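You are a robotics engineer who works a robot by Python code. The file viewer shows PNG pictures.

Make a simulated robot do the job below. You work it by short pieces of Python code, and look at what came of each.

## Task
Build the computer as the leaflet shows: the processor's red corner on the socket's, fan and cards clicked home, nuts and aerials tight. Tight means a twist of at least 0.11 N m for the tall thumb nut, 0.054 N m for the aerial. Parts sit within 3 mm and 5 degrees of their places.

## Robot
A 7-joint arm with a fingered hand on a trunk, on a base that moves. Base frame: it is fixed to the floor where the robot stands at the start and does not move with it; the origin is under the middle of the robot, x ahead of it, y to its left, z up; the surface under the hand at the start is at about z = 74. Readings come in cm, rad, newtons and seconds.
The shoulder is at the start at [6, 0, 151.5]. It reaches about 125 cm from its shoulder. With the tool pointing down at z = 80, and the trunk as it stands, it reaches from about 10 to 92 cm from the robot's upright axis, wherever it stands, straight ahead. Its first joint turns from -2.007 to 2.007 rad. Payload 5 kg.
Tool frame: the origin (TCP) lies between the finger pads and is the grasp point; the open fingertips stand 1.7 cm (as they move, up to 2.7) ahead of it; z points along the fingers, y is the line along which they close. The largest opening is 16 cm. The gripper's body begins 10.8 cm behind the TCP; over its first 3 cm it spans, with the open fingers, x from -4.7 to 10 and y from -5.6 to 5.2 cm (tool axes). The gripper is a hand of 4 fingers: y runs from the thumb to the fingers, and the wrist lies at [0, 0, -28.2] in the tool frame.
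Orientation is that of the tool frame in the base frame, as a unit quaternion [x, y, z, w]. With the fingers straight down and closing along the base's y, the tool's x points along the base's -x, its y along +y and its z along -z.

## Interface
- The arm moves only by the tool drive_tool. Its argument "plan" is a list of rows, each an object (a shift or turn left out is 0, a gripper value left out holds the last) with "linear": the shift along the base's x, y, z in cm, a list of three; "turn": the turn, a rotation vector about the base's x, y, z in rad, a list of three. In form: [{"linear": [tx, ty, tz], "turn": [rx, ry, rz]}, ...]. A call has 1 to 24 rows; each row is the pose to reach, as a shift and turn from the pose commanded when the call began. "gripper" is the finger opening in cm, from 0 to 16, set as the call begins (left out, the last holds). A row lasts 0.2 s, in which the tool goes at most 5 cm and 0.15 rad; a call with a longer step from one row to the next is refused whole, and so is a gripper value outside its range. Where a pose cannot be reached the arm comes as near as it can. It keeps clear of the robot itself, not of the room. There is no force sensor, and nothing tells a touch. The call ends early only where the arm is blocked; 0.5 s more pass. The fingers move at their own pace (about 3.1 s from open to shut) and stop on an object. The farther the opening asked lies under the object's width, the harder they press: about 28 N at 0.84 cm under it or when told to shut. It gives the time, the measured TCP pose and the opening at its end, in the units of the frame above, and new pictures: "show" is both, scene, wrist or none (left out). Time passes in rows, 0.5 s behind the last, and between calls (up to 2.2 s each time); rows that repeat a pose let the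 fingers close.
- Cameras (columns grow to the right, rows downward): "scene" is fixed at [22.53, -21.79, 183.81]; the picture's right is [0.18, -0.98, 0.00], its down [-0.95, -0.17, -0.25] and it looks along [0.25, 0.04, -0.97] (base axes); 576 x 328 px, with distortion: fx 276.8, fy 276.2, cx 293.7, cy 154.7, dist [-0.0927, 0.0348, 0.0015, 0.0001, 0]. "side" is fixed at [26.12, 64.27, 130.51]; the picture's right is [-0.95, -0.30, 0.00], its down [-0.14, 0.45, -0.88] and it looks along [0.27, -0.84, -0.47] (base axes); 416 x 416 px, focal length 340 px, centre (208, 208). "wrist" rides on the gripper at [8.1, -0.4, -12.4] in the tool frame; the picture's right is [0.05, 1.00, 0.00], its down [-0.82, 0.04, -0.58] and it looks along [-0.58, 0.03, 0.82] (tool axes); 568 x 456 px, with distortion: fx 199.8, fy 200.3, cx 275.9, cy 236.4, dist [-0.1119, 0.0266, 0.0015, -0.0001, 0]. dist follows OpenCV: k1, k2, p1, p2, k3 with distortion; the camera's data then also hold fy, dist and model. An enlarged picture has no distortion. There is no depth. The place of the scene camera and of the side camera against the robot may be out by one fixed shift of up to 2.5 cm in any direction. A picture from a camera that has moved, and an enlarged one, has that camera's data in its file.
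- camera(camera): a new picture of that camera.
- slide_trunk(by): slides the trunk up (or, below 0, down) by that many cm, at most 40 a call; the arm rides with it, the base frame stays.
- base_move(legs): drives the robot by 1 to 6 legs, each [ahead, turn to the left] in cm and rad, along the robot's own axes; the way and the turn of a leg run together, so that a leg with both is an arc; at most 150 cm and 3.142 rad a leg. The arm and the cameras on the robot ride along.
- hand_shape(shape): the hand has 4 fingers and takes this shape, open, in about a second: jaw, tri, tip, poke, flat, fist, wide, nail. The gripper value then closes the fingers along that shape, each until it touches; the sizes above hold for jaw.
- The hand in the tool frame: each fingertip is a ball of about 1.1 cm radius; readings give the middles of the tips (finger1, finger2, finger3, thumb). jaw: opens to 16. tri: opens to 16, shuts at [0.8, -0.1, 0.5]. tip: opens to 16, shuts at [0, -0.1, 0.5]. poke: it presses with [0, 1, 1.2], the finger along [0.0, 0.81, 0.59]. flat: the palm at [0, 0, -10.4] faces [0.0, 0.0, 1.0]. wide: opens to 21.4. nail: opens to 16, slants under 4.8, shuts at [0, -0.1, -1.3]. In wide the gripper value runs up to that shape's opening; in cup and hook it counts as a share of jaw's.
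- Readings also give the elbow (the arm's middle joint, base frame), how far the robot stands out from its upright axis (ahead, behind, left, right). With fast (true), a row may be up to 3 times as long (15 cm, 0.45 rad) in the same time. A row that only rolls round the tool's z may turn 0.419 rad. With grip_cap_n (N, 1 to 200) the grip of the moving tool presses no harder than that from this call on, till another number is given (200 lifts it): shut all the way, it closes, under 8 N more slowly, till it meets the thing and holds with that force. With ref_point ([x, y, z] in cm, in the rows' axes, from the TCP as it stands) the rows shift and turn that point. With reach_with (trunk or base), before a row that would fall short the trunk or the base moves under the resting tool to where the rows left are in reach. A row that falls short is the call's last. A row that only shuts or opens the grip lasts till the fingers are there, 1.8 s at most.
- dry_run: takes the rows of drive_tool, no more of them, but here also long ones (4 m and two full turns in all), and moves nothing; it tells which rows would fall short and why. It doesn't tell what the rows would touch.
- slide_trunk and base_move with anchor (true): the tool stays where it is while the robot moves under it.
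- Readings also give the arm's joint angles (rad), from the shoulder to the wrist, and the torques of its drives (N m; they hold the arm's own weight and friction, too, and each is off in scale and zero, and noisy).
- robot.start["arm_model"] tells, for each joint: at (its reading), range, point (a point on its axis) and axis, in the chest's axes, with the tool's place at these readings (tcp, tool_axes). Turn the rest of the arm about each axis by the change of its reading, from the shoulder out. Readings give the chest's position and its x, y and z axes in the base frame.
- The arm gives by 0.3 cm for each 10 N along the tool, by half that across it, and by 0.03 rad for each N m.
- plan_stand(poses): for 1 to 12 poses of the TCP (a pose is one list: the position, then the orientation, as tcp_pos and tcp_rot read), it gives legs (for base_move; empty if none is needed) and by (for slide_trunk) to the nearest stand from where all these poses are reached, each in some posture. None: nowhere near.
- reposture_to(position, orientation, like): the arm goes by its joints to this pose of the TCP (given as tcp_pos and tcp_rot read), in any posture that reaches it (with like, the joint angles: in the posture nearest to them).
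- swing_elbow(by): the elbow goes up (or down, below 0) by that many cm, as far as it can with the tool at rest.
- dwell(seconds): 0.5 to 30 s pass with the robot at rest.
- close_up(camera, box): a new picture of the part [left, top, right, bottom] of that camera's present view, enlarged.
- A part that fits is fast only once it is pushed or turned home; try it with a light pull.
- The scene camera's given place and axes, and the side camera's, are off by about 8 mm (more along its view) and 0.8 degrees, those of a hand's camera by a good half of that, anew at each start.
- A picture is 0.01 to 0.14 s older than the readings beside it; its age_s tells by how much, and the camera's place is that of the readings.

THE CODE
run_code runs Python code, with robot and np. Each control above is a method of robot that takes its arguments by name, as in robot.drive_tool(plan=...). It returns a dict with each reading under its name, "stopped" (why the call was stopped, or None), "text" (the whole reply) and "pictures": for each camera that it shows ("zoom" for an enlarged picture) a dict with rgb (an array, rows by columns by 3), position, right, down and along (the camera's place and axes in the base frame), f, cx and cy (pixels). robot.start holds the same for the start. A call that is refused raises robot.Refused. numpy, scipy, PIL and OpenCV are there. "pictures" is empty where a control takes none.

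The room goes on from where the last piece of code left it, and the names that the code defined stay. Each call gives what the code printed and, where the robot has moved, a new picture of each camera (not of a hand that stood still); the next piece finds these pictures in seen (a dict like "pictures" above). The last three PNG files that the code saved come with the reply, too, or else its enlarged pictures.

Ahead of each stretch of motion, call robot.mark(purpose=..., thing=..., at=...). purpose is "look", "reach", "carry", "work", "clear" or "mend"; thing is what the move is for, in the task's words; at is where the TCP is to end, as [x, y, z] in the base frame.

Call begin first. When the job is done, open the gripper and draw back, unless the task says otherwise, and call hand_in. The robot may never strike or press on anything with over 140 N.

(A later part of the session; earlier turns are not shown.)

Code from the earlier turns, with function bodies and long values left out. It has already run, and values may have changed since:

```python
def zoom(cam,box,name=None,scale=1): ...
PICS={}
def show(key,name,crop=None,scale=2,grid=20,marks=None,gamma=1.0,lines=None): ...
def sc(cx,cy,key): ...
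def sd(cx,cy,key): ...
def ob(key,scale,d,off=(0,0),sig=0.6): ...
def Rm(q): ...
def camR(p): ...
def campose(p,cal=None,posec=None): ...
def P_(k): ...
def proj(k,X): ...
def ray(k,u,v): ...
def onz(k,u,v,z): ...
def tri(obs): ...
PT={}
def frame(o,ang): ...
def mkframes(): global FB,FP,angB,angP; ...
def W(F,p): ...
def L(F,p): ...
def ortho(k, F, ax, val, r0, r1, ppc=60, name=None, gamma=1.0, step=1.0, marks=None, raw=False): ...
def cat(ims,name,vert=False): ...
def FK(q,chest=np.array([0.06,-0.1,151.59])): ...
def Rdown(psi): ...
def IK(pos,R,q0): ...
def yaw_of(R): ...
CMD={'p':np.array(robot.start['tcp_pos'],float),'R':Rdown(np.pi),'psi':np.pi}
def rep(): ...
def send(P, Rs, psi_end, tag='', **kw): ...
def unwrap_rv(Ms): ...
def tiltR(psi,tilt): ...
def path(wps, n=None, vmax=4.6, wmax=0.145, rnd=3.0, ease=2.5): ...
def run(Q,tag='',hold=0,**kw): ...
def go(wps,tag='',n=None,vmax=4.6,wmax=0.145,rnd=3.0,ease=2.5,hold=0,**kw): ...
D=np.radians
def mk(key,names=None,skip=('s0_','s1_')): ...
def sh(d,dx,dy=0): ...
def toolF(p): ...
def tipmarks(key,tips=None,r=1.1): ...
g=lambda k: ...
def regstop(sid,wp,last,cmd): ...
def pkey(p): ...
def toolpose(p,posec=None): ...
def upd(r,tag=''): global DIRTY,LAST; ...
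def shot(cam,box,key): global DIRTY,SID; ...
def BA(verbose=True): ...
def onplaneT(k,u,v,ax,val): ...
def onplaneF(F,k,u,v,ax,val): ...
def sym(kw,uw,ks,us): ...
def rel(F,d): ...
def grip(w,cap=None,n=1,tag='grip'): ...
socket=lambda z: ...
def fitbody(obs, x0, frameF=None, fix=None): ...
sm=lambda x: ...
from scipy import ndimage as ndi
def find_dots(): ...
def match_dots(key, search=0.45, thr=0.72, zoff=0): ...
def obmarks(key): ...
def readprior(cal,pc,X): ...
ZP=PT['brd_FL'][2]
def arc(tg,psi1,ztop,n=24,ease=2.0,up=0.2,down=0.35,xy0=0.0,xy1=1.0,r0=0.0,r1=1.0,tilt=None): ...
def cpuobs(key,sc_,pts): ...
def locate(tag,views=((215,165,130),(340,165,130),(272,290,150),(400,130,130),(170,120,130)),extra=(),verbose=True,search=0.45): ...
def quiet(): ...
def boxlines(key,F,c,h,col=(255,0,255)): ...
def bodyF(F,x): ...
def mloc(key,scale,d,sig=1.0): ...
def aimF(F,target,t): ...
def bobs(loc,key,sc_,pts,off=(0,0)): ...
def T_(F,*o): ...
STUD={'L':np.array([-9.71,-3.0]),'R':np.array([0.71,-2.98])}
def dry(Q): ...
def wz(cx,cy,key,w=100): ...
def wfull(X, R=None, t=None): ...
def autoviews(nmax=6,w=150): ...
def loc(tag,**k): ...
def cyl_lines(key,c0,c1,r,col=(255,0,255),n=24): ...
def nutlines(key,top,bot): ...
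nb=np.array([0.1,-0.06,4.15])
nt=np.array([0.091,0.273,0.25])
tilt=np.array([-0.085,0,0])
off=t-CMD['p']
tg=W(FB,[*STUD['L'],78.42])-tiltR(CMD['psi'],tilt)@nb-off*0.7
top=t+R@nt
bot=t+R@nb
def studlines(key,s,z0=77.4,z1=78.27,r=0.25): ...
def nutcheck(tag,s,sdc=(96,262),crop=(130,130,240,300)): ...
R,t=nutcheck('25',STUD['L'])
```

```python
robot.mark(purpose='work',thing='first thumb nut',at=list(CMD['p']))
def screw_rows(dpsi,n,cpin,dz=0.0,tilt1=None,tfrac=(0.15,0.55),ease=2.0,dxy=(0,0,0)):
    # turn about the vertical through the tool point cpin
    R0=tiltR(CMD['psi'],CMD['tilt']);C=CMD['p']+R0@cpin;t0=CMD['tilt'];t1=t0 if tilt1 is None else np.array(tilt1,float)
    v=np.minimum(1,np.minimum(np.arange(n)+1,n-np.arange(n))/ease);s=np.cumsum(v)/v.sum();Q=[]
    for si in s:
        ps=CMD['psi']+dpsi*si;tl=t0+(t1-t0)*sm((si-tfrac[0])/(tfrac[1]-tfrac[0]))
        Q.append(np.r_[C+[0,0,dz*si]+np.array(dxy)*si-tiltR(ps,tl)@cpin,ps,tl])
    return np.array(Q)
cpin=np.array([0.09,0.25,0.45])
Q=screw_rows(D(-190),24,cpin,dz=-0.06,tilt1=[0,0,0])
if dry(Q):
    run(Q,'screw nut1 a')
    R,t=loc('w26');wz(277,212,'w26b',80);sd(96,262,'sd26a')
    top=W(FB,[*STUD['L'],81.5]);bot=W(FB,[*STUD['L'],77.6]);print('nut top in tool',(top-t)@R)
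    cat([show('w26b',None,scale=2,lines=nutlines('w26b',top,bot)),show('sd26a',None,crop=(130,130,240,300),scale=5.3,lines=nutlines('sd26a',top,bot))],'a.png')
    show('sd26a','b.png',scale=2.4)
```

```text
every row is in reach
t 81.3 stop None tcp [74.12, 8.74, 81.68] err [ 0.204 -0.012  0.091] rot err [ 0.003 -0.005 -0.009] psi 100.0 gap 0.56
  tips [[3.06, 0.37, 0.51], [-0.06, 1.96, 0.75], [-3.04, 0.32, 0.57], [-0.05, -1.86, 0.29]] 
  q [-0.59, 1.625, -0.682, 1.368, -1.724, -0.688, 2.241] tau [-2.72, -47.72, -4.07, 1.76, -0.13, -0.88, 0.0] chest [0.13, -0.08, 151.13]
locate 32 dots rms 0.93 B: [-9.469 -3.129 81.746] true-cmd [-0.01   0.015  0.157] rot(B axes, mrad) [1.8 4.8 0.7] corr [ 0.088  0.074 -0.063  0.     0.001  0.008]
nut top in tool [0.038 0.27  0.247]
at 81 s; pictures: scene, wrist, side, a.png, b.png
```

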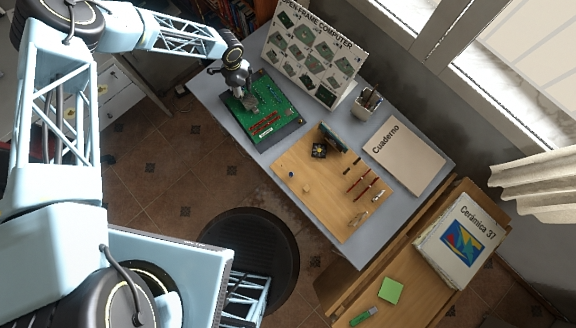

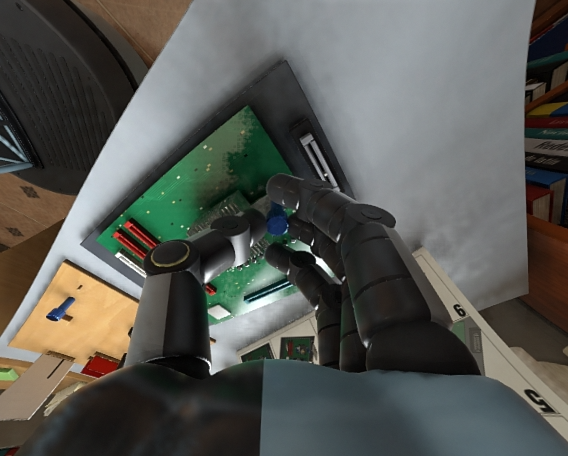

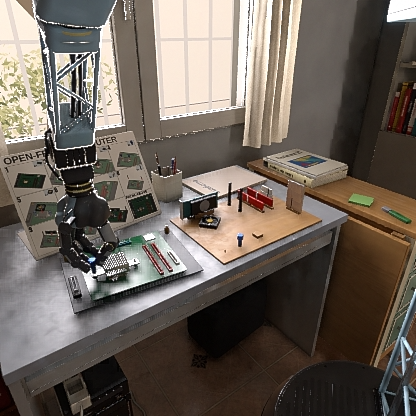

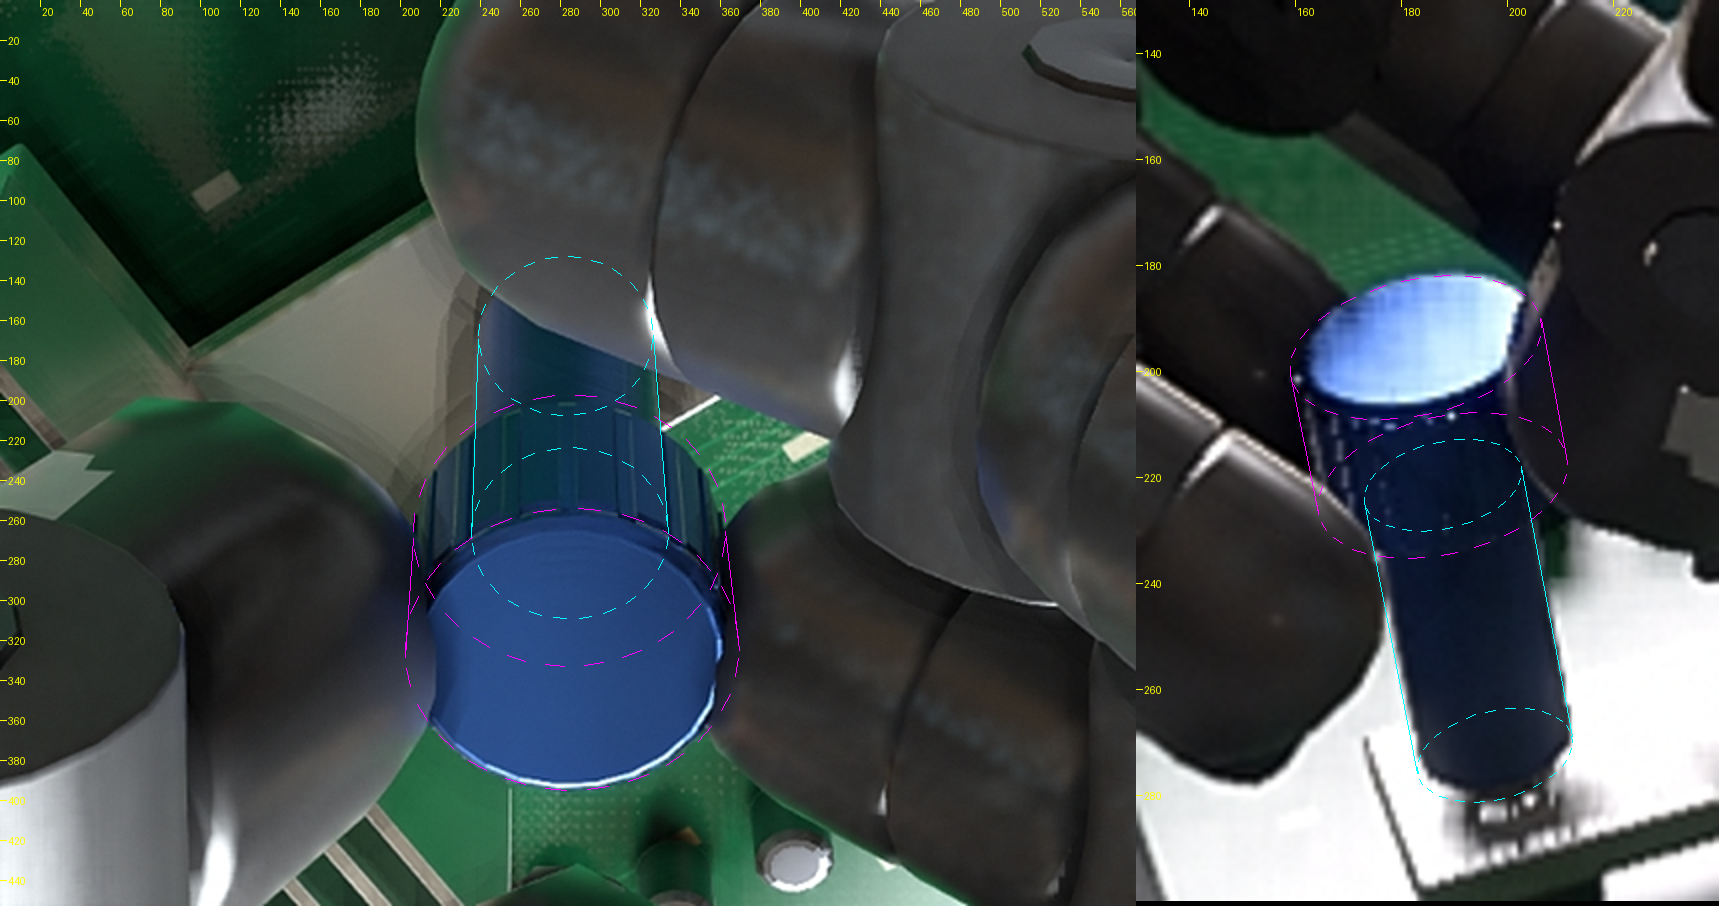

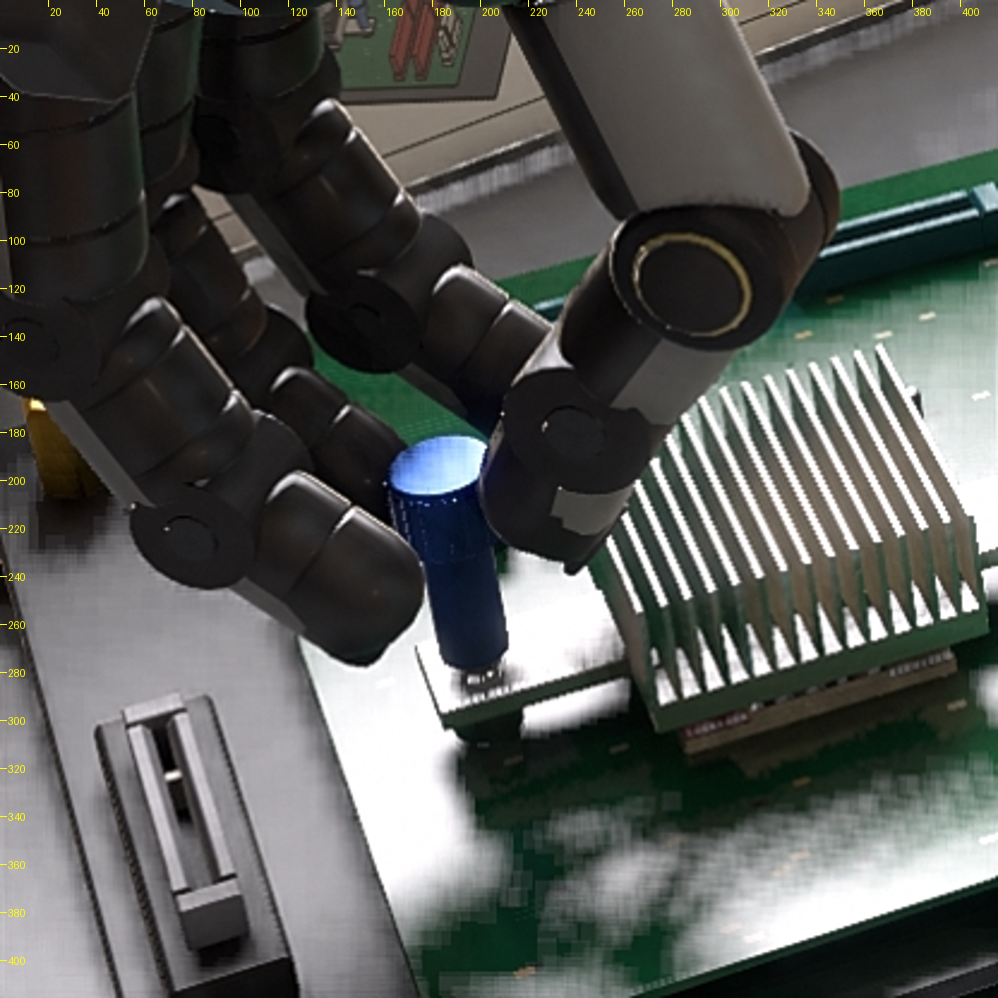

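```python
def faceF(s):
    c=W(FB,[*s,0]);tc=campose(PICS['sd0a'])[1];d=(c-tc)[:2];d/=np.linalg.norm(d)
    return (c,np.array([[d[1],d[0],0],[-d[0],d[1],0],[0,0,1.]]))
def bottom_z(key,s,r=0.57,z0=77.2,z1=78.3):
    # lower edge of the dark shaft, on its side that faces the side camera
    F=faceF(s);zs=np.arange(z0,z1,0.005);acc=0
    for a_ in np.radians([-62,-55,-48,48,55,62]):
        G=np.stack([np.full_like(zs,r*np.sin(a_)),np.full_like(zs,-r*np.cos(a_)),zs],1);uv=proj(key,W(F,G))-0.5
        acc=acc+ndi.map_coordinates(PICS[key]['rgb'][...,0].astype(float),[uv[:,1],uv[:,0]],order=1)/6
    lo=np.median(acc[-40:]);hi=acc.max();i=np.nonzero(acc>lo+0.4*(hi-lo))[0].max();return zs[i]
for k in('sd24a','sd25a','sd26a'): print(k,bottom_z(k,STUD['L']))
cat([ortho(k,faceF(STUD['L']),1,-0.57,(-1.2,1.2),(76.5,79),200,step=0.5) for k in('sd20b','sd24a','sd25a','sd26a')],'a.png')
```

```text
sd24a 77.94499999999933
sd25a 77.76499999999949
sd26a 77.71999999999953
at 81 s; pictures: a.png
```

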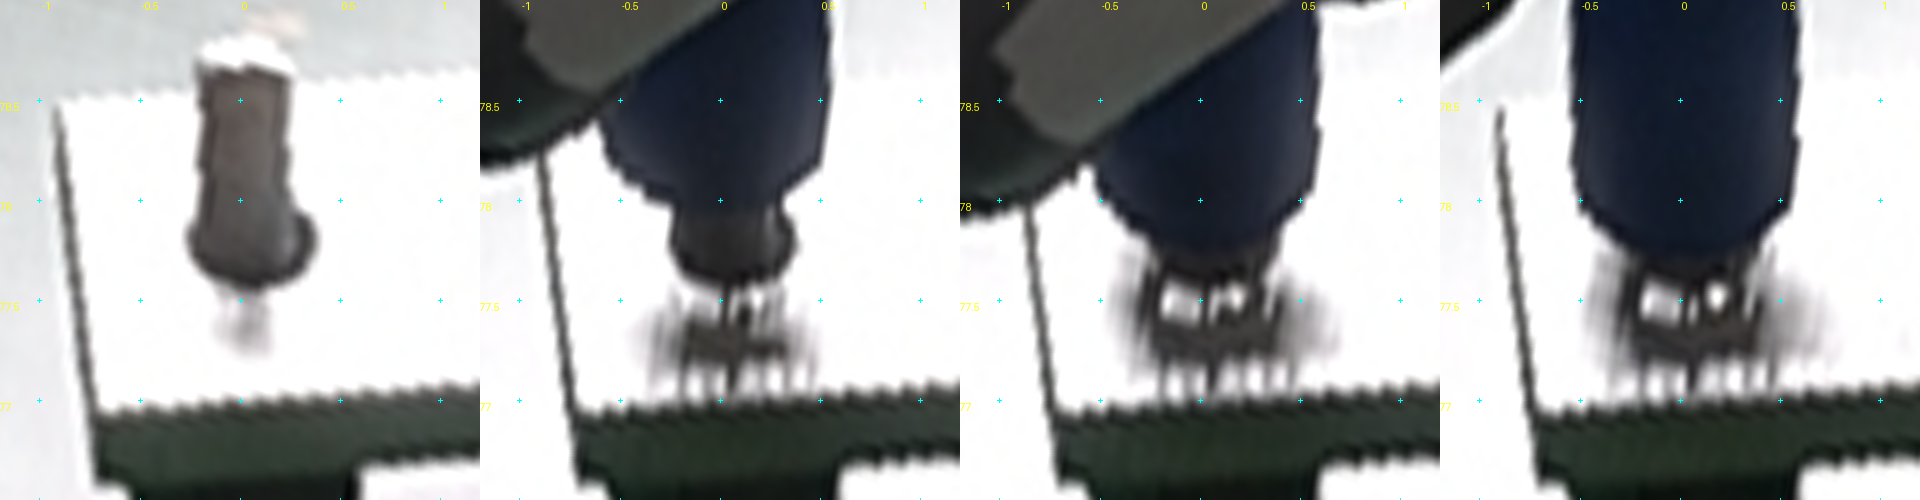

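```python
def roll_profile(total,wmax=0.41,ease=2.0):
    n=1
    pr=lambda n:np.minimum(1,np.minimum(np.arange(n)+1,n-np.arange(n))/ease)
    while abs(total)/pr(n).sum()*pr(n).max()>wmax: n+=1
    v=pr(n);return np.cumsum(v)/v.sum()*total
def roll(total,pre=0,post=0,tag='roll',wmax=0.41,ease=2.0,**kw):
    s=np.r_[np.zeros(pre),roll_profile(total,wmax,ease)];s=np.r_[s,np.full(post,total)]
    Q=np.array([np.r_[CMD['p'],CMD['psi']+x,CMD['tilt']] for x in s]);assert len(Q)<=24
    return run(Q,tag,**kw)
Q=screw_rows(D(-35),5,np.array([0.04,0.27,0.45]),ease=1.5)
run(Q,'screw nut1 a2')
R,t=loc('w27')
d=W(FB,[*STUD['L'],81.75])-t;print(d)
go([(CMD['p']+d,None)],'open+centre',n=2,gripper=2.8) if False else None
Q=np.array([np.r_[CMD['p'],CMD['psi'],0,0,0],np.r_[CMD['p']+d,CMD['psi'],0,0,0]])
s=roll_profile(D(325));Q=np.r_[Q,[np.r_[Q[-1,:3],CMD['psi']+x,0,0,0] for x in s]]
if dry(Q): run(Q,'wind back',gripper=2.8)
R,t=loc('w28');wz(277,212,'w28b',80);sd(96,262,'sd28a');print(bottom_z('sd28a',STUD['L']))
top=W(FB,[*STUD['L'],81.5]);bot=W(FB,[*STUD['L'],77.6]);print('nut top in tool',(top-t)@R)
cat([show('w28b',None,scale=2,lines=nutlines('w28b',top,bot)),show('sd28a',None,crop=(130,130,240,300),scale=5.3,lines=nutlines('sd28a',top,bot))],'a.png')
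```

```text
t 82.6 stop None tcp [74.03, 8.78, 81.69] err [ 0.117 -0.136  0.101] rot err [-0.002 -0.004  0.002] psi 65.0 gap 0.56
  tips [[3.06, 0.37, 0.51], [-0.02, 1.9, 0.64], [-3.04, 0.32, 0.57], [0.03, -1.67, 0.47]] 
  q [-0.614, 1.646, -0.719, 1.363, -1.693, -0.719, 2.85] tau [-1.35, -46.64, -4.04, 0.78, 0.03, -0.15, -0.18] chest [0.1, -0.08, 151.13]
locate 29 dots rms 0.15 B: [-9.603 -3.248 81.707] true-cmd [-0.027  0.012  0.117] rot(B axes, mrad) [ 2.7 -0.1  4.6] corr [ 0.015  0.148 -0.022  0.001 -0.     0.004]
[ 0.254 -0.094  0.043]
every row is in reach
t 87.9 stop None tcp [74.27, 8.91, 81.57] err [ 0.103  0.088 -0.063] rot err [-0.001 -0.004  0.005] psi 390.0 gap 2.91
  tips [[3.02, 2.46, 0.56], [-0.04, 2.52, 0.58], [-3.01, 2.37, 0.65], [0.0, -2.7, 0.42]] 
  q [-0.19, 1.459, -0.086, 1.363, -2.882, -0.326, -2.164] tau [-0.94, -52.08, 2.97, -1.9, 0.13, -0.01, 0.07] chest [0.04, -0.02, 150.82]
locate 24 dots rms 0.46 B: [-9.835 -3.086 81.688] true-cmd [-0.152 -0.074  0.056] rot(B axes, mrad) [4.3 2.8 0.3] corr [ 0.063 -0.019 -0.068 -0.001 -0.002 -0.002]
77.67499999999957
nut top in tool [-0.096  0.117  0.188]
at 88 s; pictures: scene, wrist, side, a.png
```

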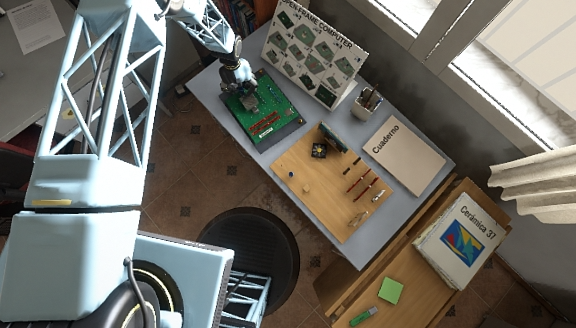

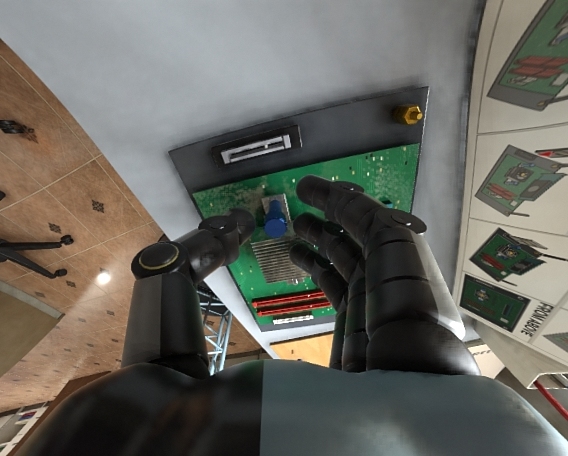

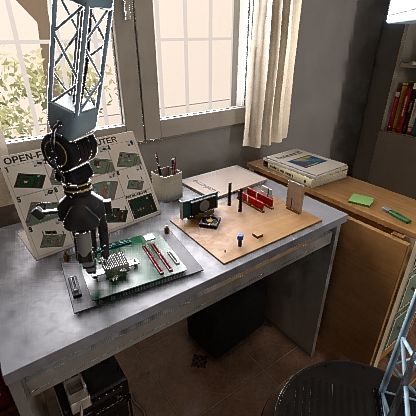

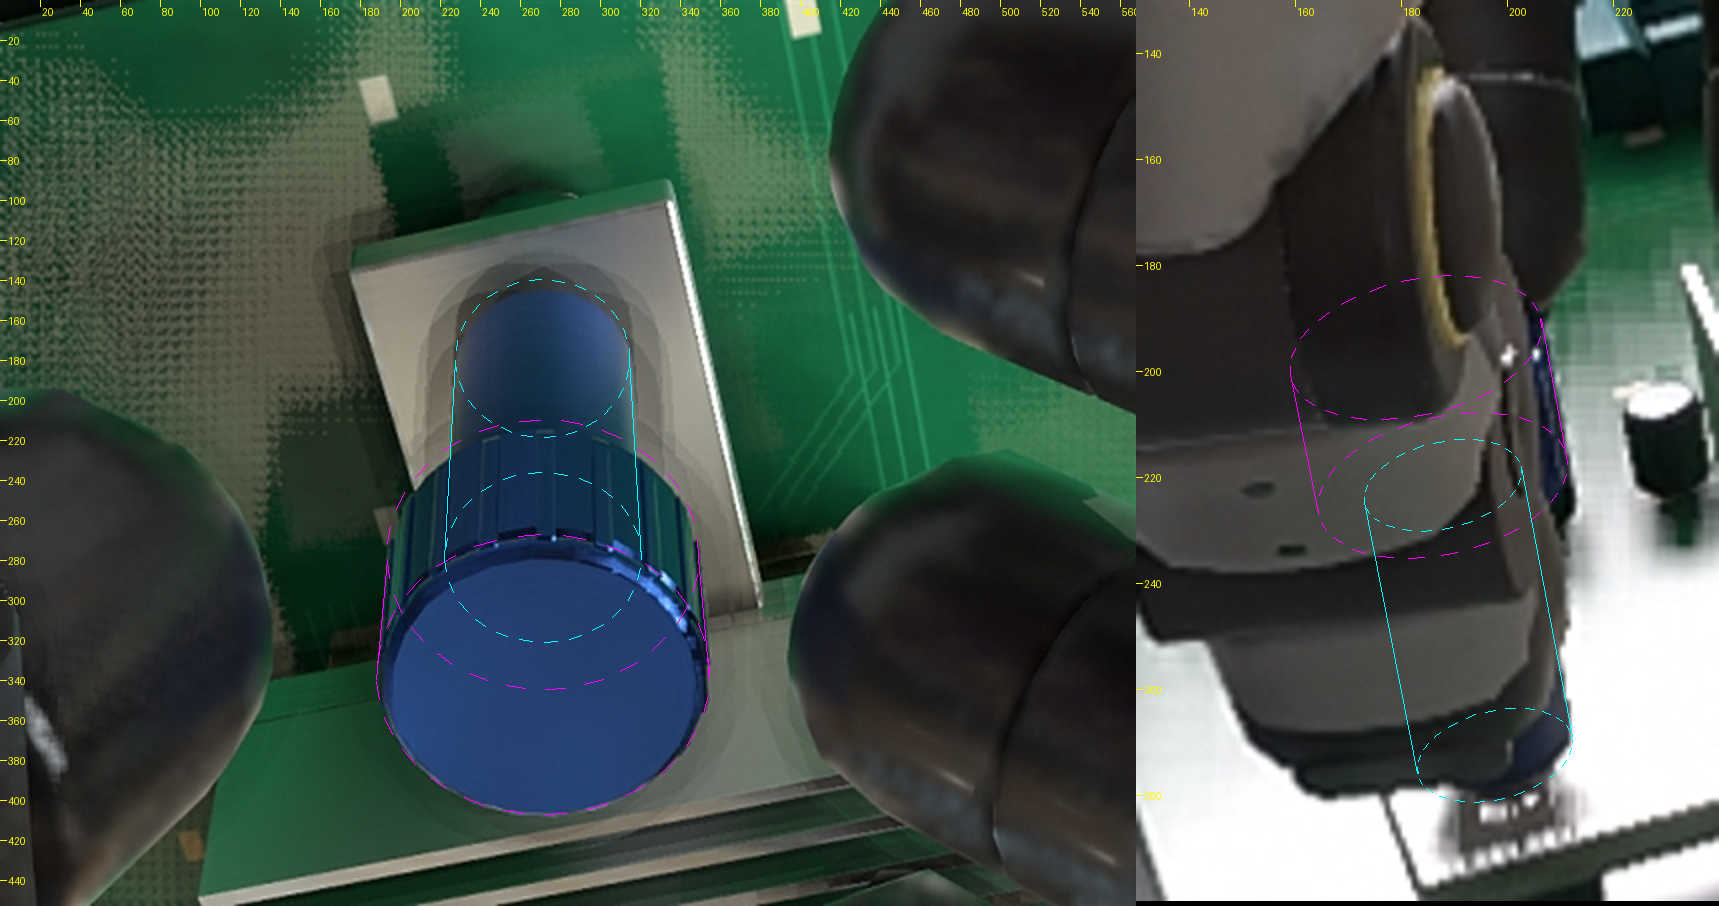

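```python
roll(D(-325),pre=2,tag='screw nut1 b',gripper=0,grip_cap_n=12)
R,t=loc('w29');wz(277,212,'w29b',80);sd(96,262,'sd29a');print(bottom_z('sd29a',STUD['L']))
top=W(FB,[*STUD['L'],81.45]);bot=W(FB,[*STUD['L'],77.55]);print('nut top in tool',(top-t)@R)
cat([show('w29b',None,scale=2,lines=nutlines('w29b',top,bot)),show('sd29a',None,crop=(130,130,240,300),scale=5.3,lines=nutlines('sd29a',top,bot))],'a.png')
cat([ortho(k,faceF(STUD['L']),1,-0.57,(-1.2,1.2),(76.5,79),200,step=0.5) for k in('sd26a','sd28a','sd29a')],'b.png')
```

```text
t 92.9 stop None tcp [74.2, 8.9, 81.63] err [ 0.033  0.078 -0.003] rot err [ 0.002  0.004 -0.007] psi 65.0 gap 0.52
  tips [[2.97, 0.48, 0.44], [-0.05, 1.91, 0.53], [-3.05, 0.25, 0.43], [0.06, -1.77, 0.42]] 
  q [-0.641, 1.672, -0.77, 1.36, -1.648, -0.77, 2.857] tau [-0.28, -50.61, -9.04, -1.05, 0.81, 0.98, -0.29] chest [-0.08, 0.09, 150.84]
locate 22 dots rms 0.25 B: [-9.658 -3.277 81.645] true-cmd [ 0.025 -0.265  0.012] rot(B axes, mrad) [-3.5 -1.1  1.7] corr [ 0.18   0.106 -0.011  0.     0.     0.009]
77.66499999999958
nut top in tool [-0.04   0.28   0.194]
at 93 s; pictures: scene, wrist, side, a.png, b.png
```

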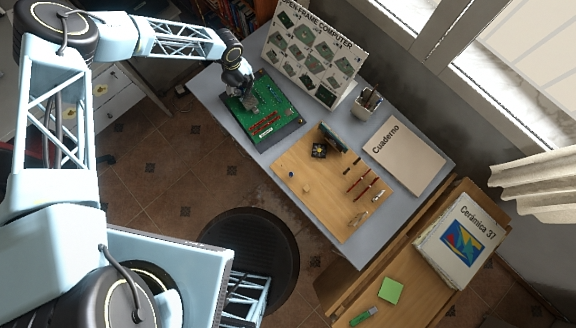

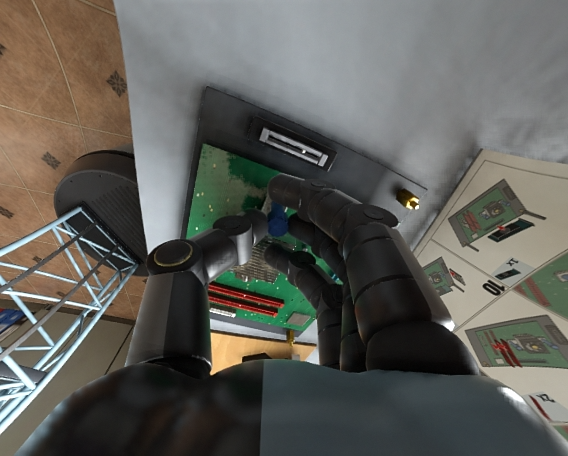

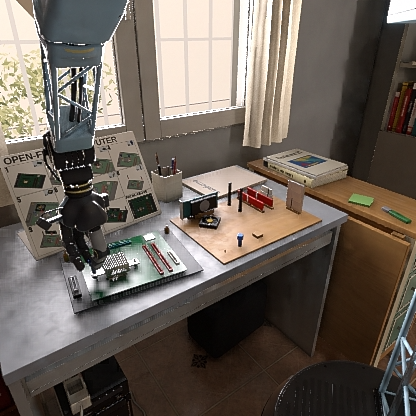

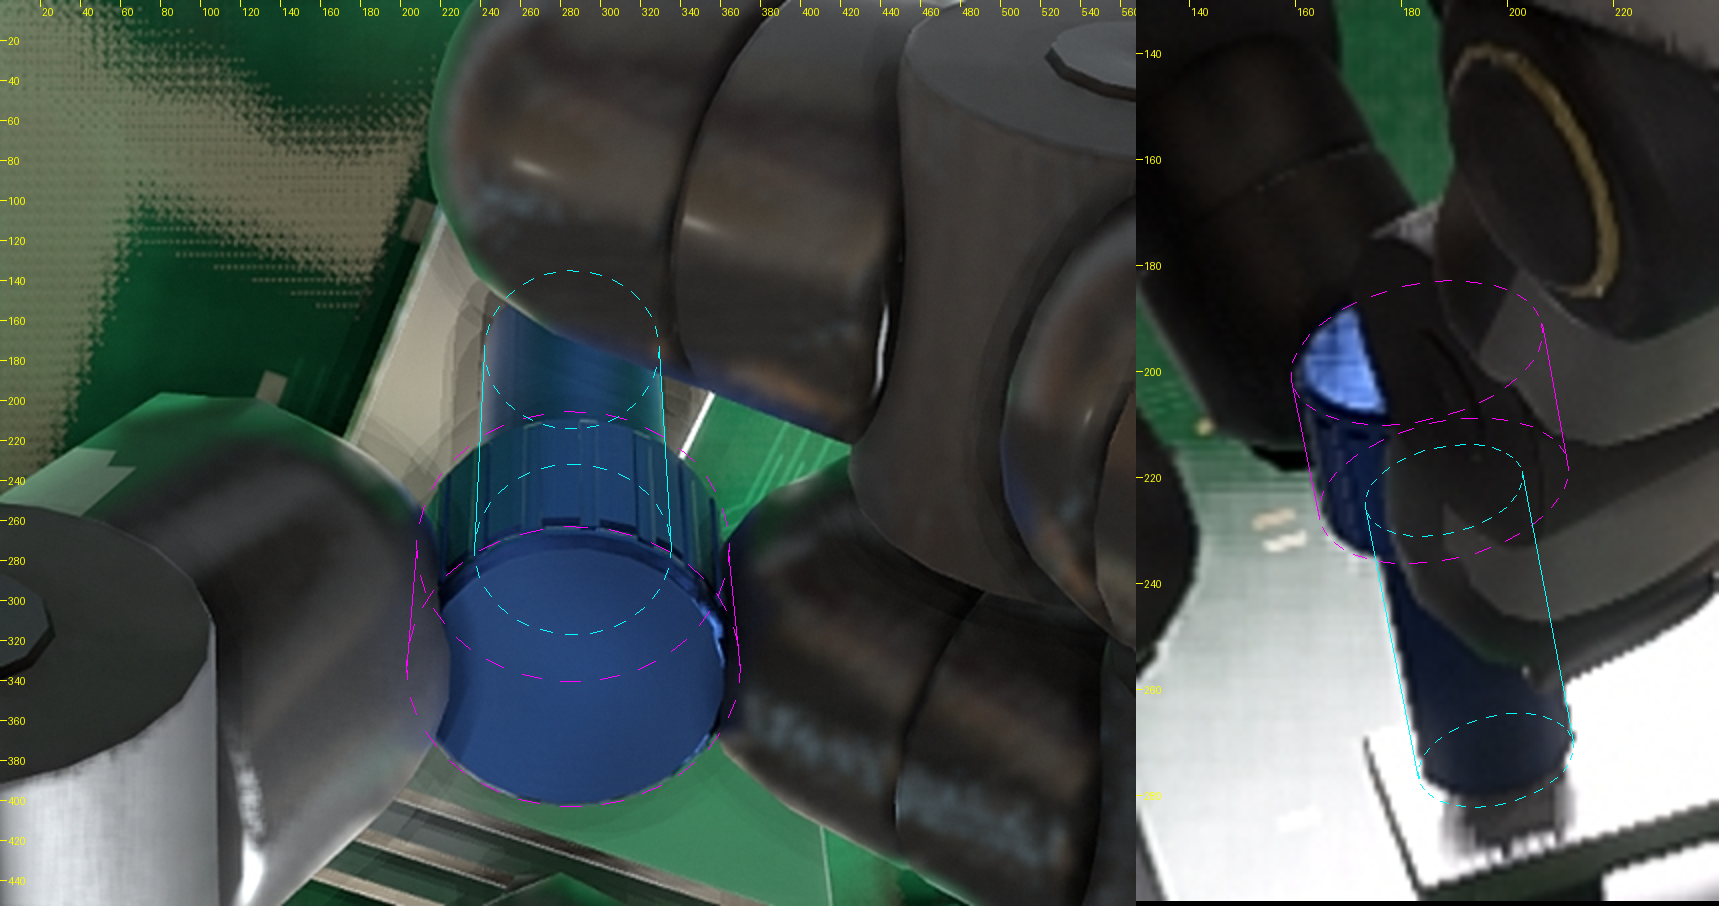

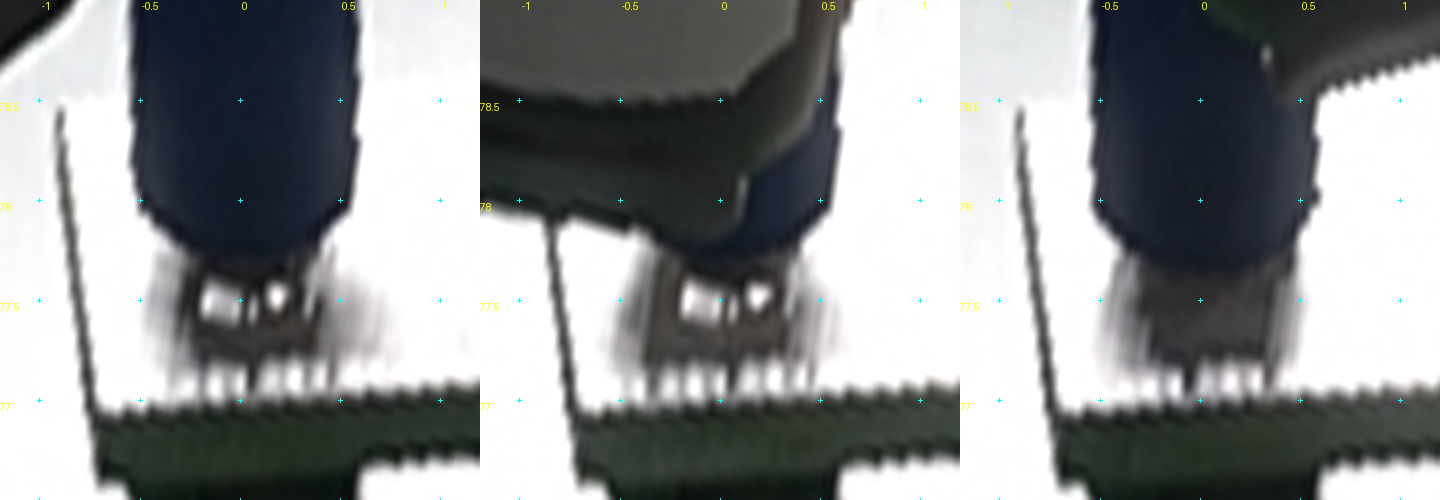

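```python
def eroll(total,cpin,pre=0,post=0,tag='eroll',wmax=0.41,ease=2.0,**kw):
    s=np.r_[np.zeros(pre),roll_profile(total,wmax,ease)];s=np.r_[s,np.full(post,total)];assert len(s)<=24
    rp=CMD['R']@np.array(cpin,float);C=CMD['p']+rp
    out=robot.drive_tool(plan=[dict(turn=[0,0,float(x)]) for x in s],ref_point=[float(x) for x in rp],**kw)
    CMD['psi']+=total;CMD['R']=tiltR(CMD['psi'],CMD['tilt']);CMD['p']=C-CMD['R']@np.array(cpin,float)
    upd(out,tag)
    if out['stopped']: print('STOPPED',out['text'])
    rep();return out
cpin=np.array([0.0,0.27,0.0])
tg=W(FB,[STUD['L'][0]+0.03,STUD['L'][1],81.62])-CMD['R']@cpin
run(np.array([np.r_[tg,CMD['psi'],0,0,0]]*2),'open',gripper=3.1)
try:
    eroll(D(325),cpin,tag='wind back')
except robot.Refused as e: print('refused',e)
wz(277,212,'w30b',80);show('w30b','a.png',scale=2)
```

```text
t 93.8 stop None tcp [73.95, 8.98, 81.57] err [ 0.021  0.054 -0.05 ] rot err [-0.001  0.002  0.002] psi 65.0 gap 0.84
  tips [[3.0, 0.59, 0.36], [0.02, 2.19, 0.63], [-3.07, 0.41, 0.44], [-0.07, -1.89, 0.41]] 
  q [-0.642, 1.67, -0.766, 1.361, -1.648, -0.766, 2.85] tau [0.06, -47.68, -6.59, 1.16, -0.22, 0.03, -0.19] chest [-0.04, 0.09, 150.84]
t 98.2 stop None tcp [74.25, 9.0, 81.72] err [ 0.212 -0.046  0.1  ] rot err [-0.002 -0.001  0.   ] psi 390.0 gap 3.2
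  tips [[3.11, 2.59, 0.68], [0.07, 2.63, 0.58], [-2.94, 2.62, 0.7], [-0.02, -2.89, 0.36]] 
  q [-0.272, 1.468, -0.199, 1.367, -2.559, -0.363, -2.395] tau [-1.29, -51.62, 2.45, -3.51, 0.14, 0.1, 0.01] chest [-0.08, 0.09, 150.72]
at 98 s; pictures: scene, wrist, side, a.png
```

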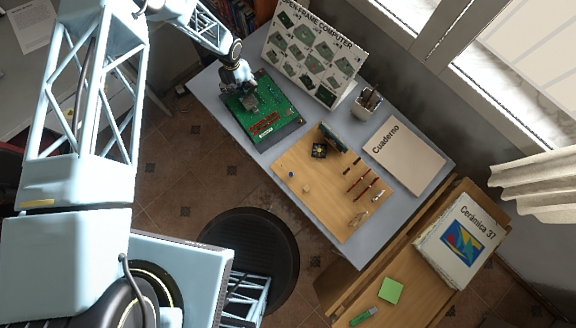

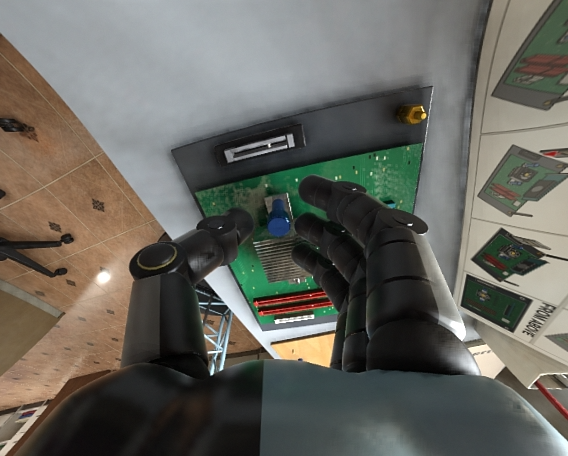

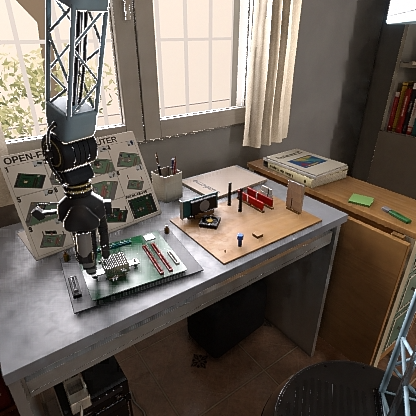

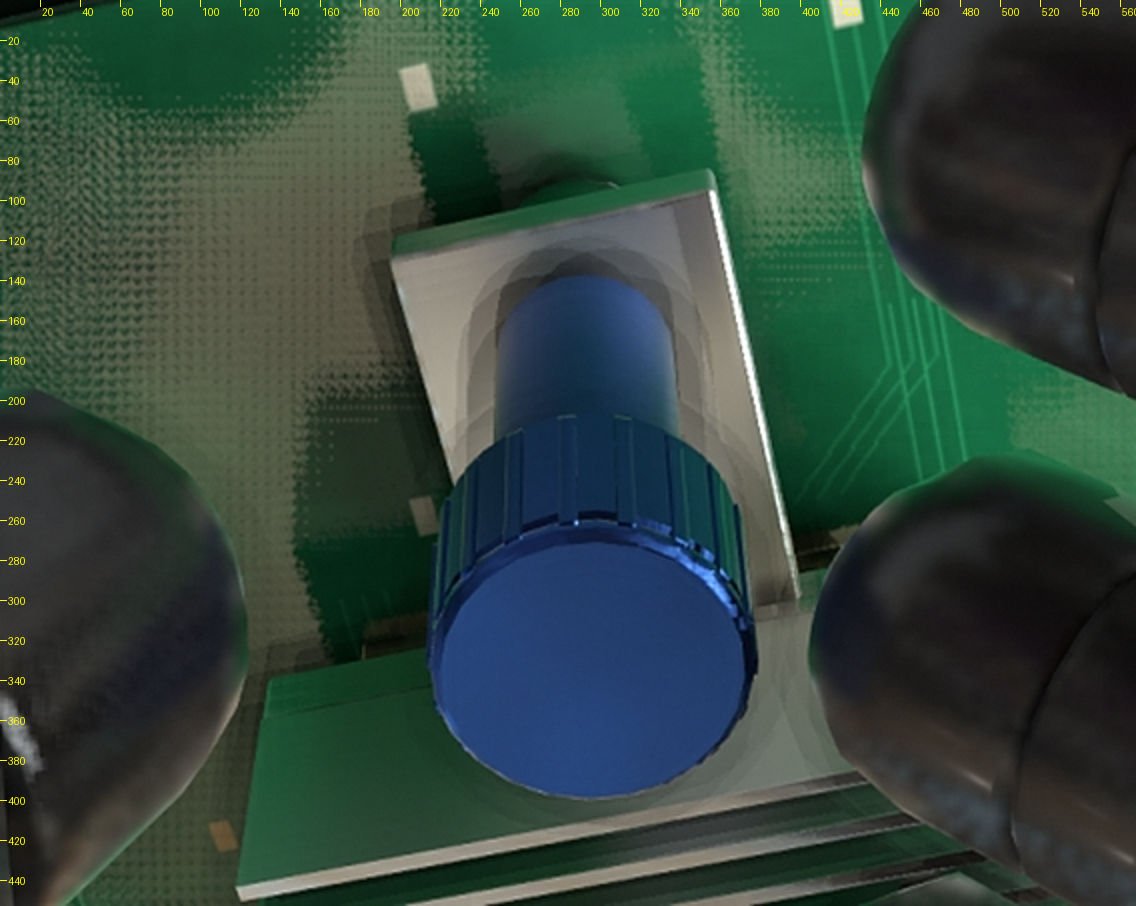

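```python
def stroke(tag,s,dpsi=-325,cap=12,sdc=(96,262),dz=0.0):
    if dz: run(np.array([np.r_[CMD['p']+[0,0,dz],CMD['psi'],CMD['tilt']]]*3),'grip',gripper=0,grip_cap_n=cap)
    else: grip(0,cap,n=2)
    wz(277,212,f'w{tag}p',80)
    eroll(D(dpsi),cpin,tag='stroke'+tag)
    wz(277,212,f'w{tag}b',80);sd(*sdc,f'sd{tag}a');print('bottom',bottom_z(f'sd{tag}a',s))
    cat([show(f'w{tag}p',None,crop=(160,160,400,420),scale=3,gamma=0.6),show(f'w{tag}b',None,crop=(160,160,400,420),scale=3,gamma=0.6),ortho(f'sd{tag}a',faceF(s),1,-0.57,(-1.2,1.2),(76.5,79),200,step=0.5)],'a.png')
stroke('31',STUD['L'])
print('standing nut bias',[bottom_z('sd0e',L(FB,PT[n])[:2],z0=74.5,z1=75.5)-ZP for n in('nut1','nut2')])
```

```text
t 100.2 stop None tcp [74.26, 9.01, 81.67] err [ 0.222 -0.036  0.05 ] rot err [ 0.     0.    -0.002] psi 390.0 gap 0.63
  tips [[3.04, 0.52, 0.61], [-0.03, 2.07, 0.75], [-2.97, 0.82, 0.52], [0.01, -1.72, 0.36]] 
  q [-0.272, 1.47, -0.199, 1.367, -2.559, -0.365, -2.393] tau [-1.74, -52.93, 0.82, -2.81, -0.04, 0.05, -0.09] chest [-0.07, 0.08, 150.72]
t 104.2 stop None tcp [73.95, 9.06, 81.63] err [0.021 0.134 0.01 ] rot err [ 0.001  0.003 -0.004] psi 65.0 gap 0.43
  tips [[3.02, -0.13, 0.43], [-0.03, 2.07, 0.75], [-3.03, 0.43, 0.39], [-0.04, -1.5, 0.26]] 
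  q [-0.654, 1.674, -0.782, 1.37, -1.63, -0.78, 2.848] tau [-1.04, -49.64, -8.58, 1.11, 0.31, 0.62, -0.23] chest [0.02, 0.02, 150.61]
bottom 77.58499999999965
standing nut bias [np.float64(0.052634576081501905), np.float64(0.06763457608148826)]
at 104 s; pictures: scene, wrist, side, a.png
```

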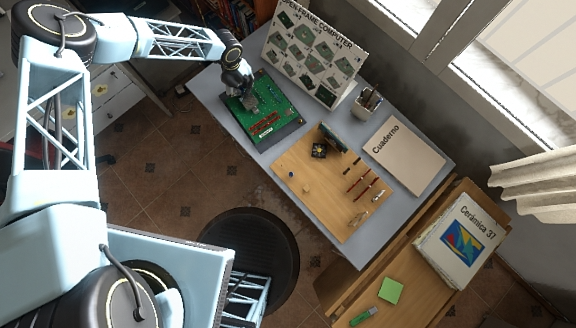

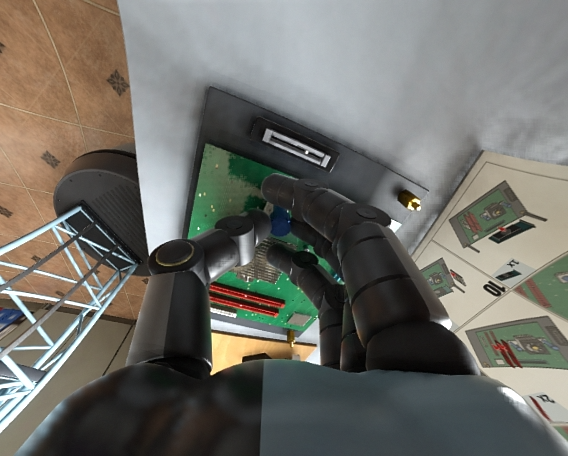

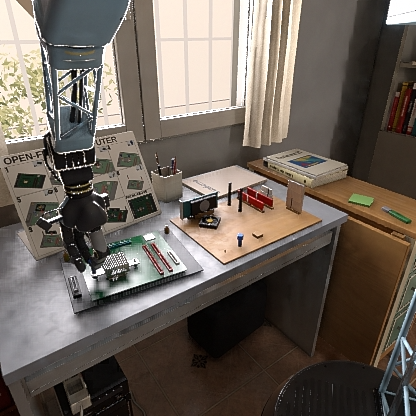

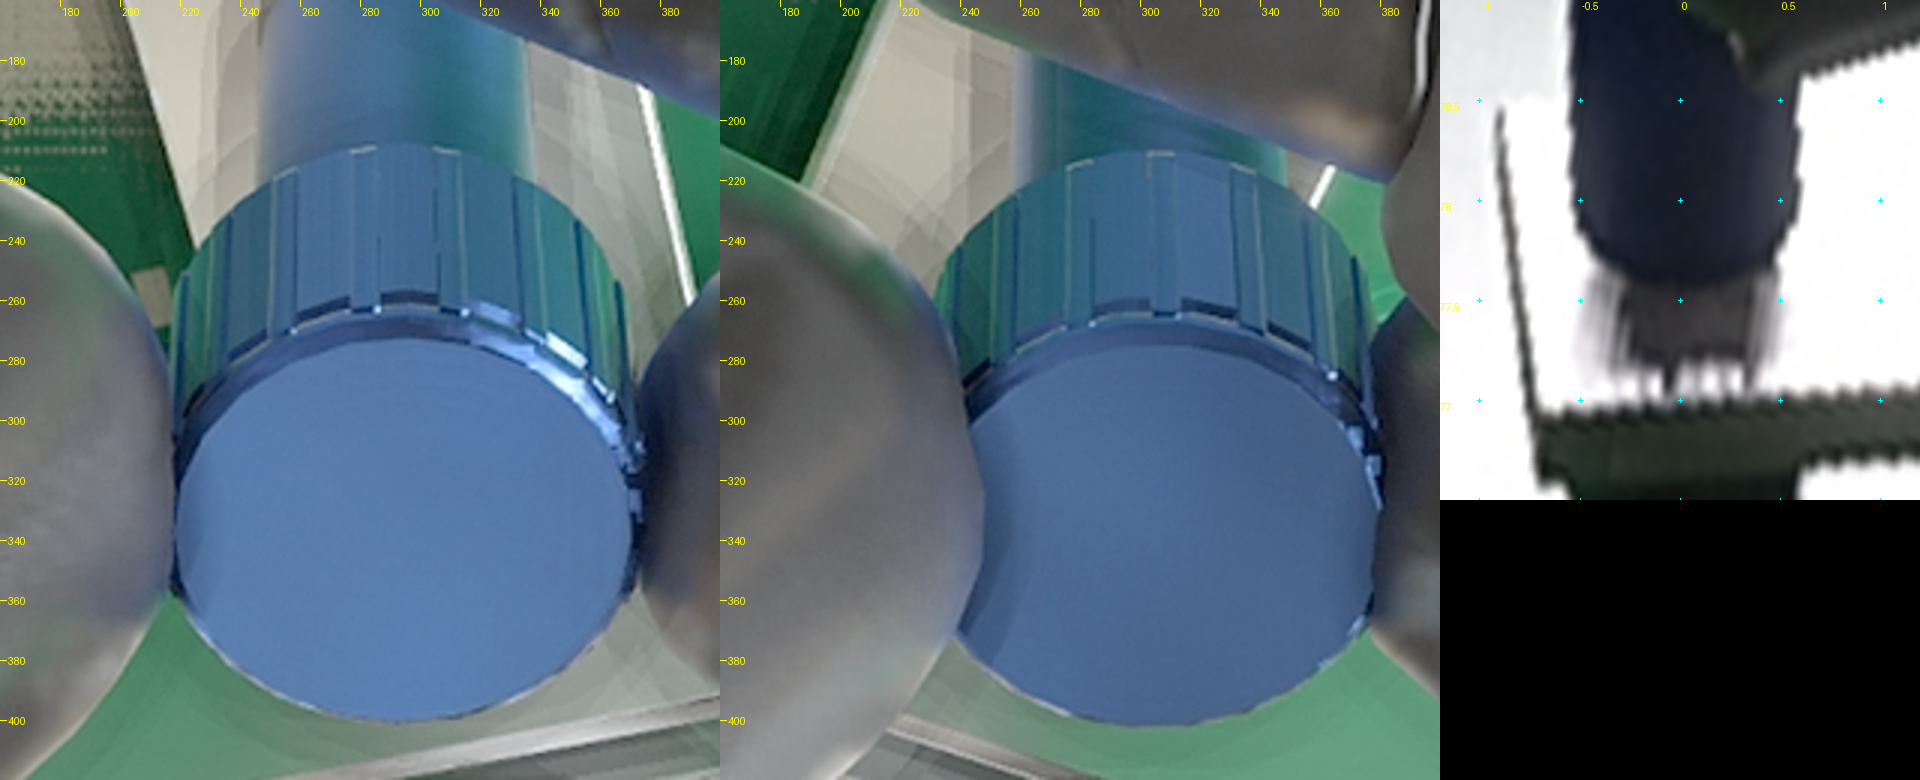

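```python
def windback(s,z,dpsi=325,w=3.2,bias=(0.03,0.0)):
    tg=W(FB,[s[0]+bias[0],s[1]+bias[1],z])-CMD['R']@cpin
    run(np.array([np.r_[tg,CMD['psi'],0,0,0]]*3),'open',gripper=w)
    eroll(D(dpsi),cpin,tag='wind back')
def stroke(tag,s,dpsi=-325,cap=12,sdc=(96,262)):
    grip(0,cap,n=4)
    wz(277,212,f'w{tag}p',80)
    eroll(D(dpsi),cpin,tag='stroke'+tag)
    wz(277,212,f'w{tag}b',80);sd(*sdc,f'sd{tag}a');print('bottom',bottom_z(f'sd{tag}a',s))
    cat([show(f'w{tag}p',None,crop=(160,160,400,420),scale=3,gamma=0.6),show(f'w{tag}b',None,crop=(160,160,400,420),scale=3,gamma=0.6),ortho(f'sd{tag}a',faceF(s),1,-0.57,(-1.2,1.2),(76.5,79),200,step=0.5)],'a.png')
cpin=np.array([0.0,0.35,0.0])
windback(STUD['L'],81.58,w=3.3)
stroke('32',STUD['L'])
```

```text
t 106.2 stop None tcp [73.96, 9.06, 81.61] err [0.104 0.1   0.03 ] rot err [ 0.002  0.001 -0.   ] psi 65.0 gap 3.28
  tips [[3.0, 2.77, 0.66], [0.06, 2.76, 0.68], [-3.03, 2.72, 0.67], [0.01, -2.87, 0.43]] 
  q [-0.653, 1.674, -0.78, 1.37, -1.63, -0.778, 2.843] tau [-0.88, -46.84, -7.37, 1.32, -0.08, 0.02, -0.08] chest [0.05, 0.02, 150.61]
t 110.4 stop None tcp [74.04, 9.03, 81.62] err [ 0.042 -0.085  0.04 ] rot err [ 0.001 -0.004  0.005] psi 390.0 gap 3.24
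  tips [[3.0, 2.77, 0.66], [0.0, 2.64, 0.59], [-3.03, 2.72, 0.67], [0.01, -2.87, 0.43]] 
  q [-0.321, 1.48, -0.269, 1.368, -2.379, -0.394, -2.524] tau [-1.29, -52.73, -0.5, -2.53, 0.03, 0.0, 0.19] chest [0.1, 0.08, 150.72]
t 112.5 stop None tcp [74.0, 9.07, 81.58] err [ 0.002 -0.045  0.   ] rot err [ 0.005 -0.003  0.   ] psi 390.0 gap 0.67
  tips [[2.95, 0.07, 0.37], [0.11, 2.11, 0.66], [-3.11, 0.59, 0.39], [-0.03, -1.58, 0.37]] 
  q [-0.319, 1.482, -0.267, 1.368, -2.377, -0.394, -2.524] tau [-0.87, -52.64, -1.97, -4.33, -0.15, 0.72, -0.07] chest [0.1, 0.03, 150.71]
t 116.8 stop None tcp [73.9, 9.04, 81.48] err [ 0.044  0.08  -0.1  ] rot err [ 0.002  0.001 -0.006] psi 65.0 gap 0.48
  tips [[2.97, 0.0, 0.4], [0.01, 2.11, 0.68], [-3.06, 0.39, 0.38], [-0.05, -1.39, 0.28]] 
  q [-0.661, 1.684, -0.794, 1.368, -1.614, -0.789, 2.85] tau [-0.75, -50.45, -8.06, 0.16, 0.62, 0.62, -0.07] chest [0.07, 0.03, 150.71]
bottom 77.50999999999972
at 117 s; pictures: scene, wrist, side, a.png
```

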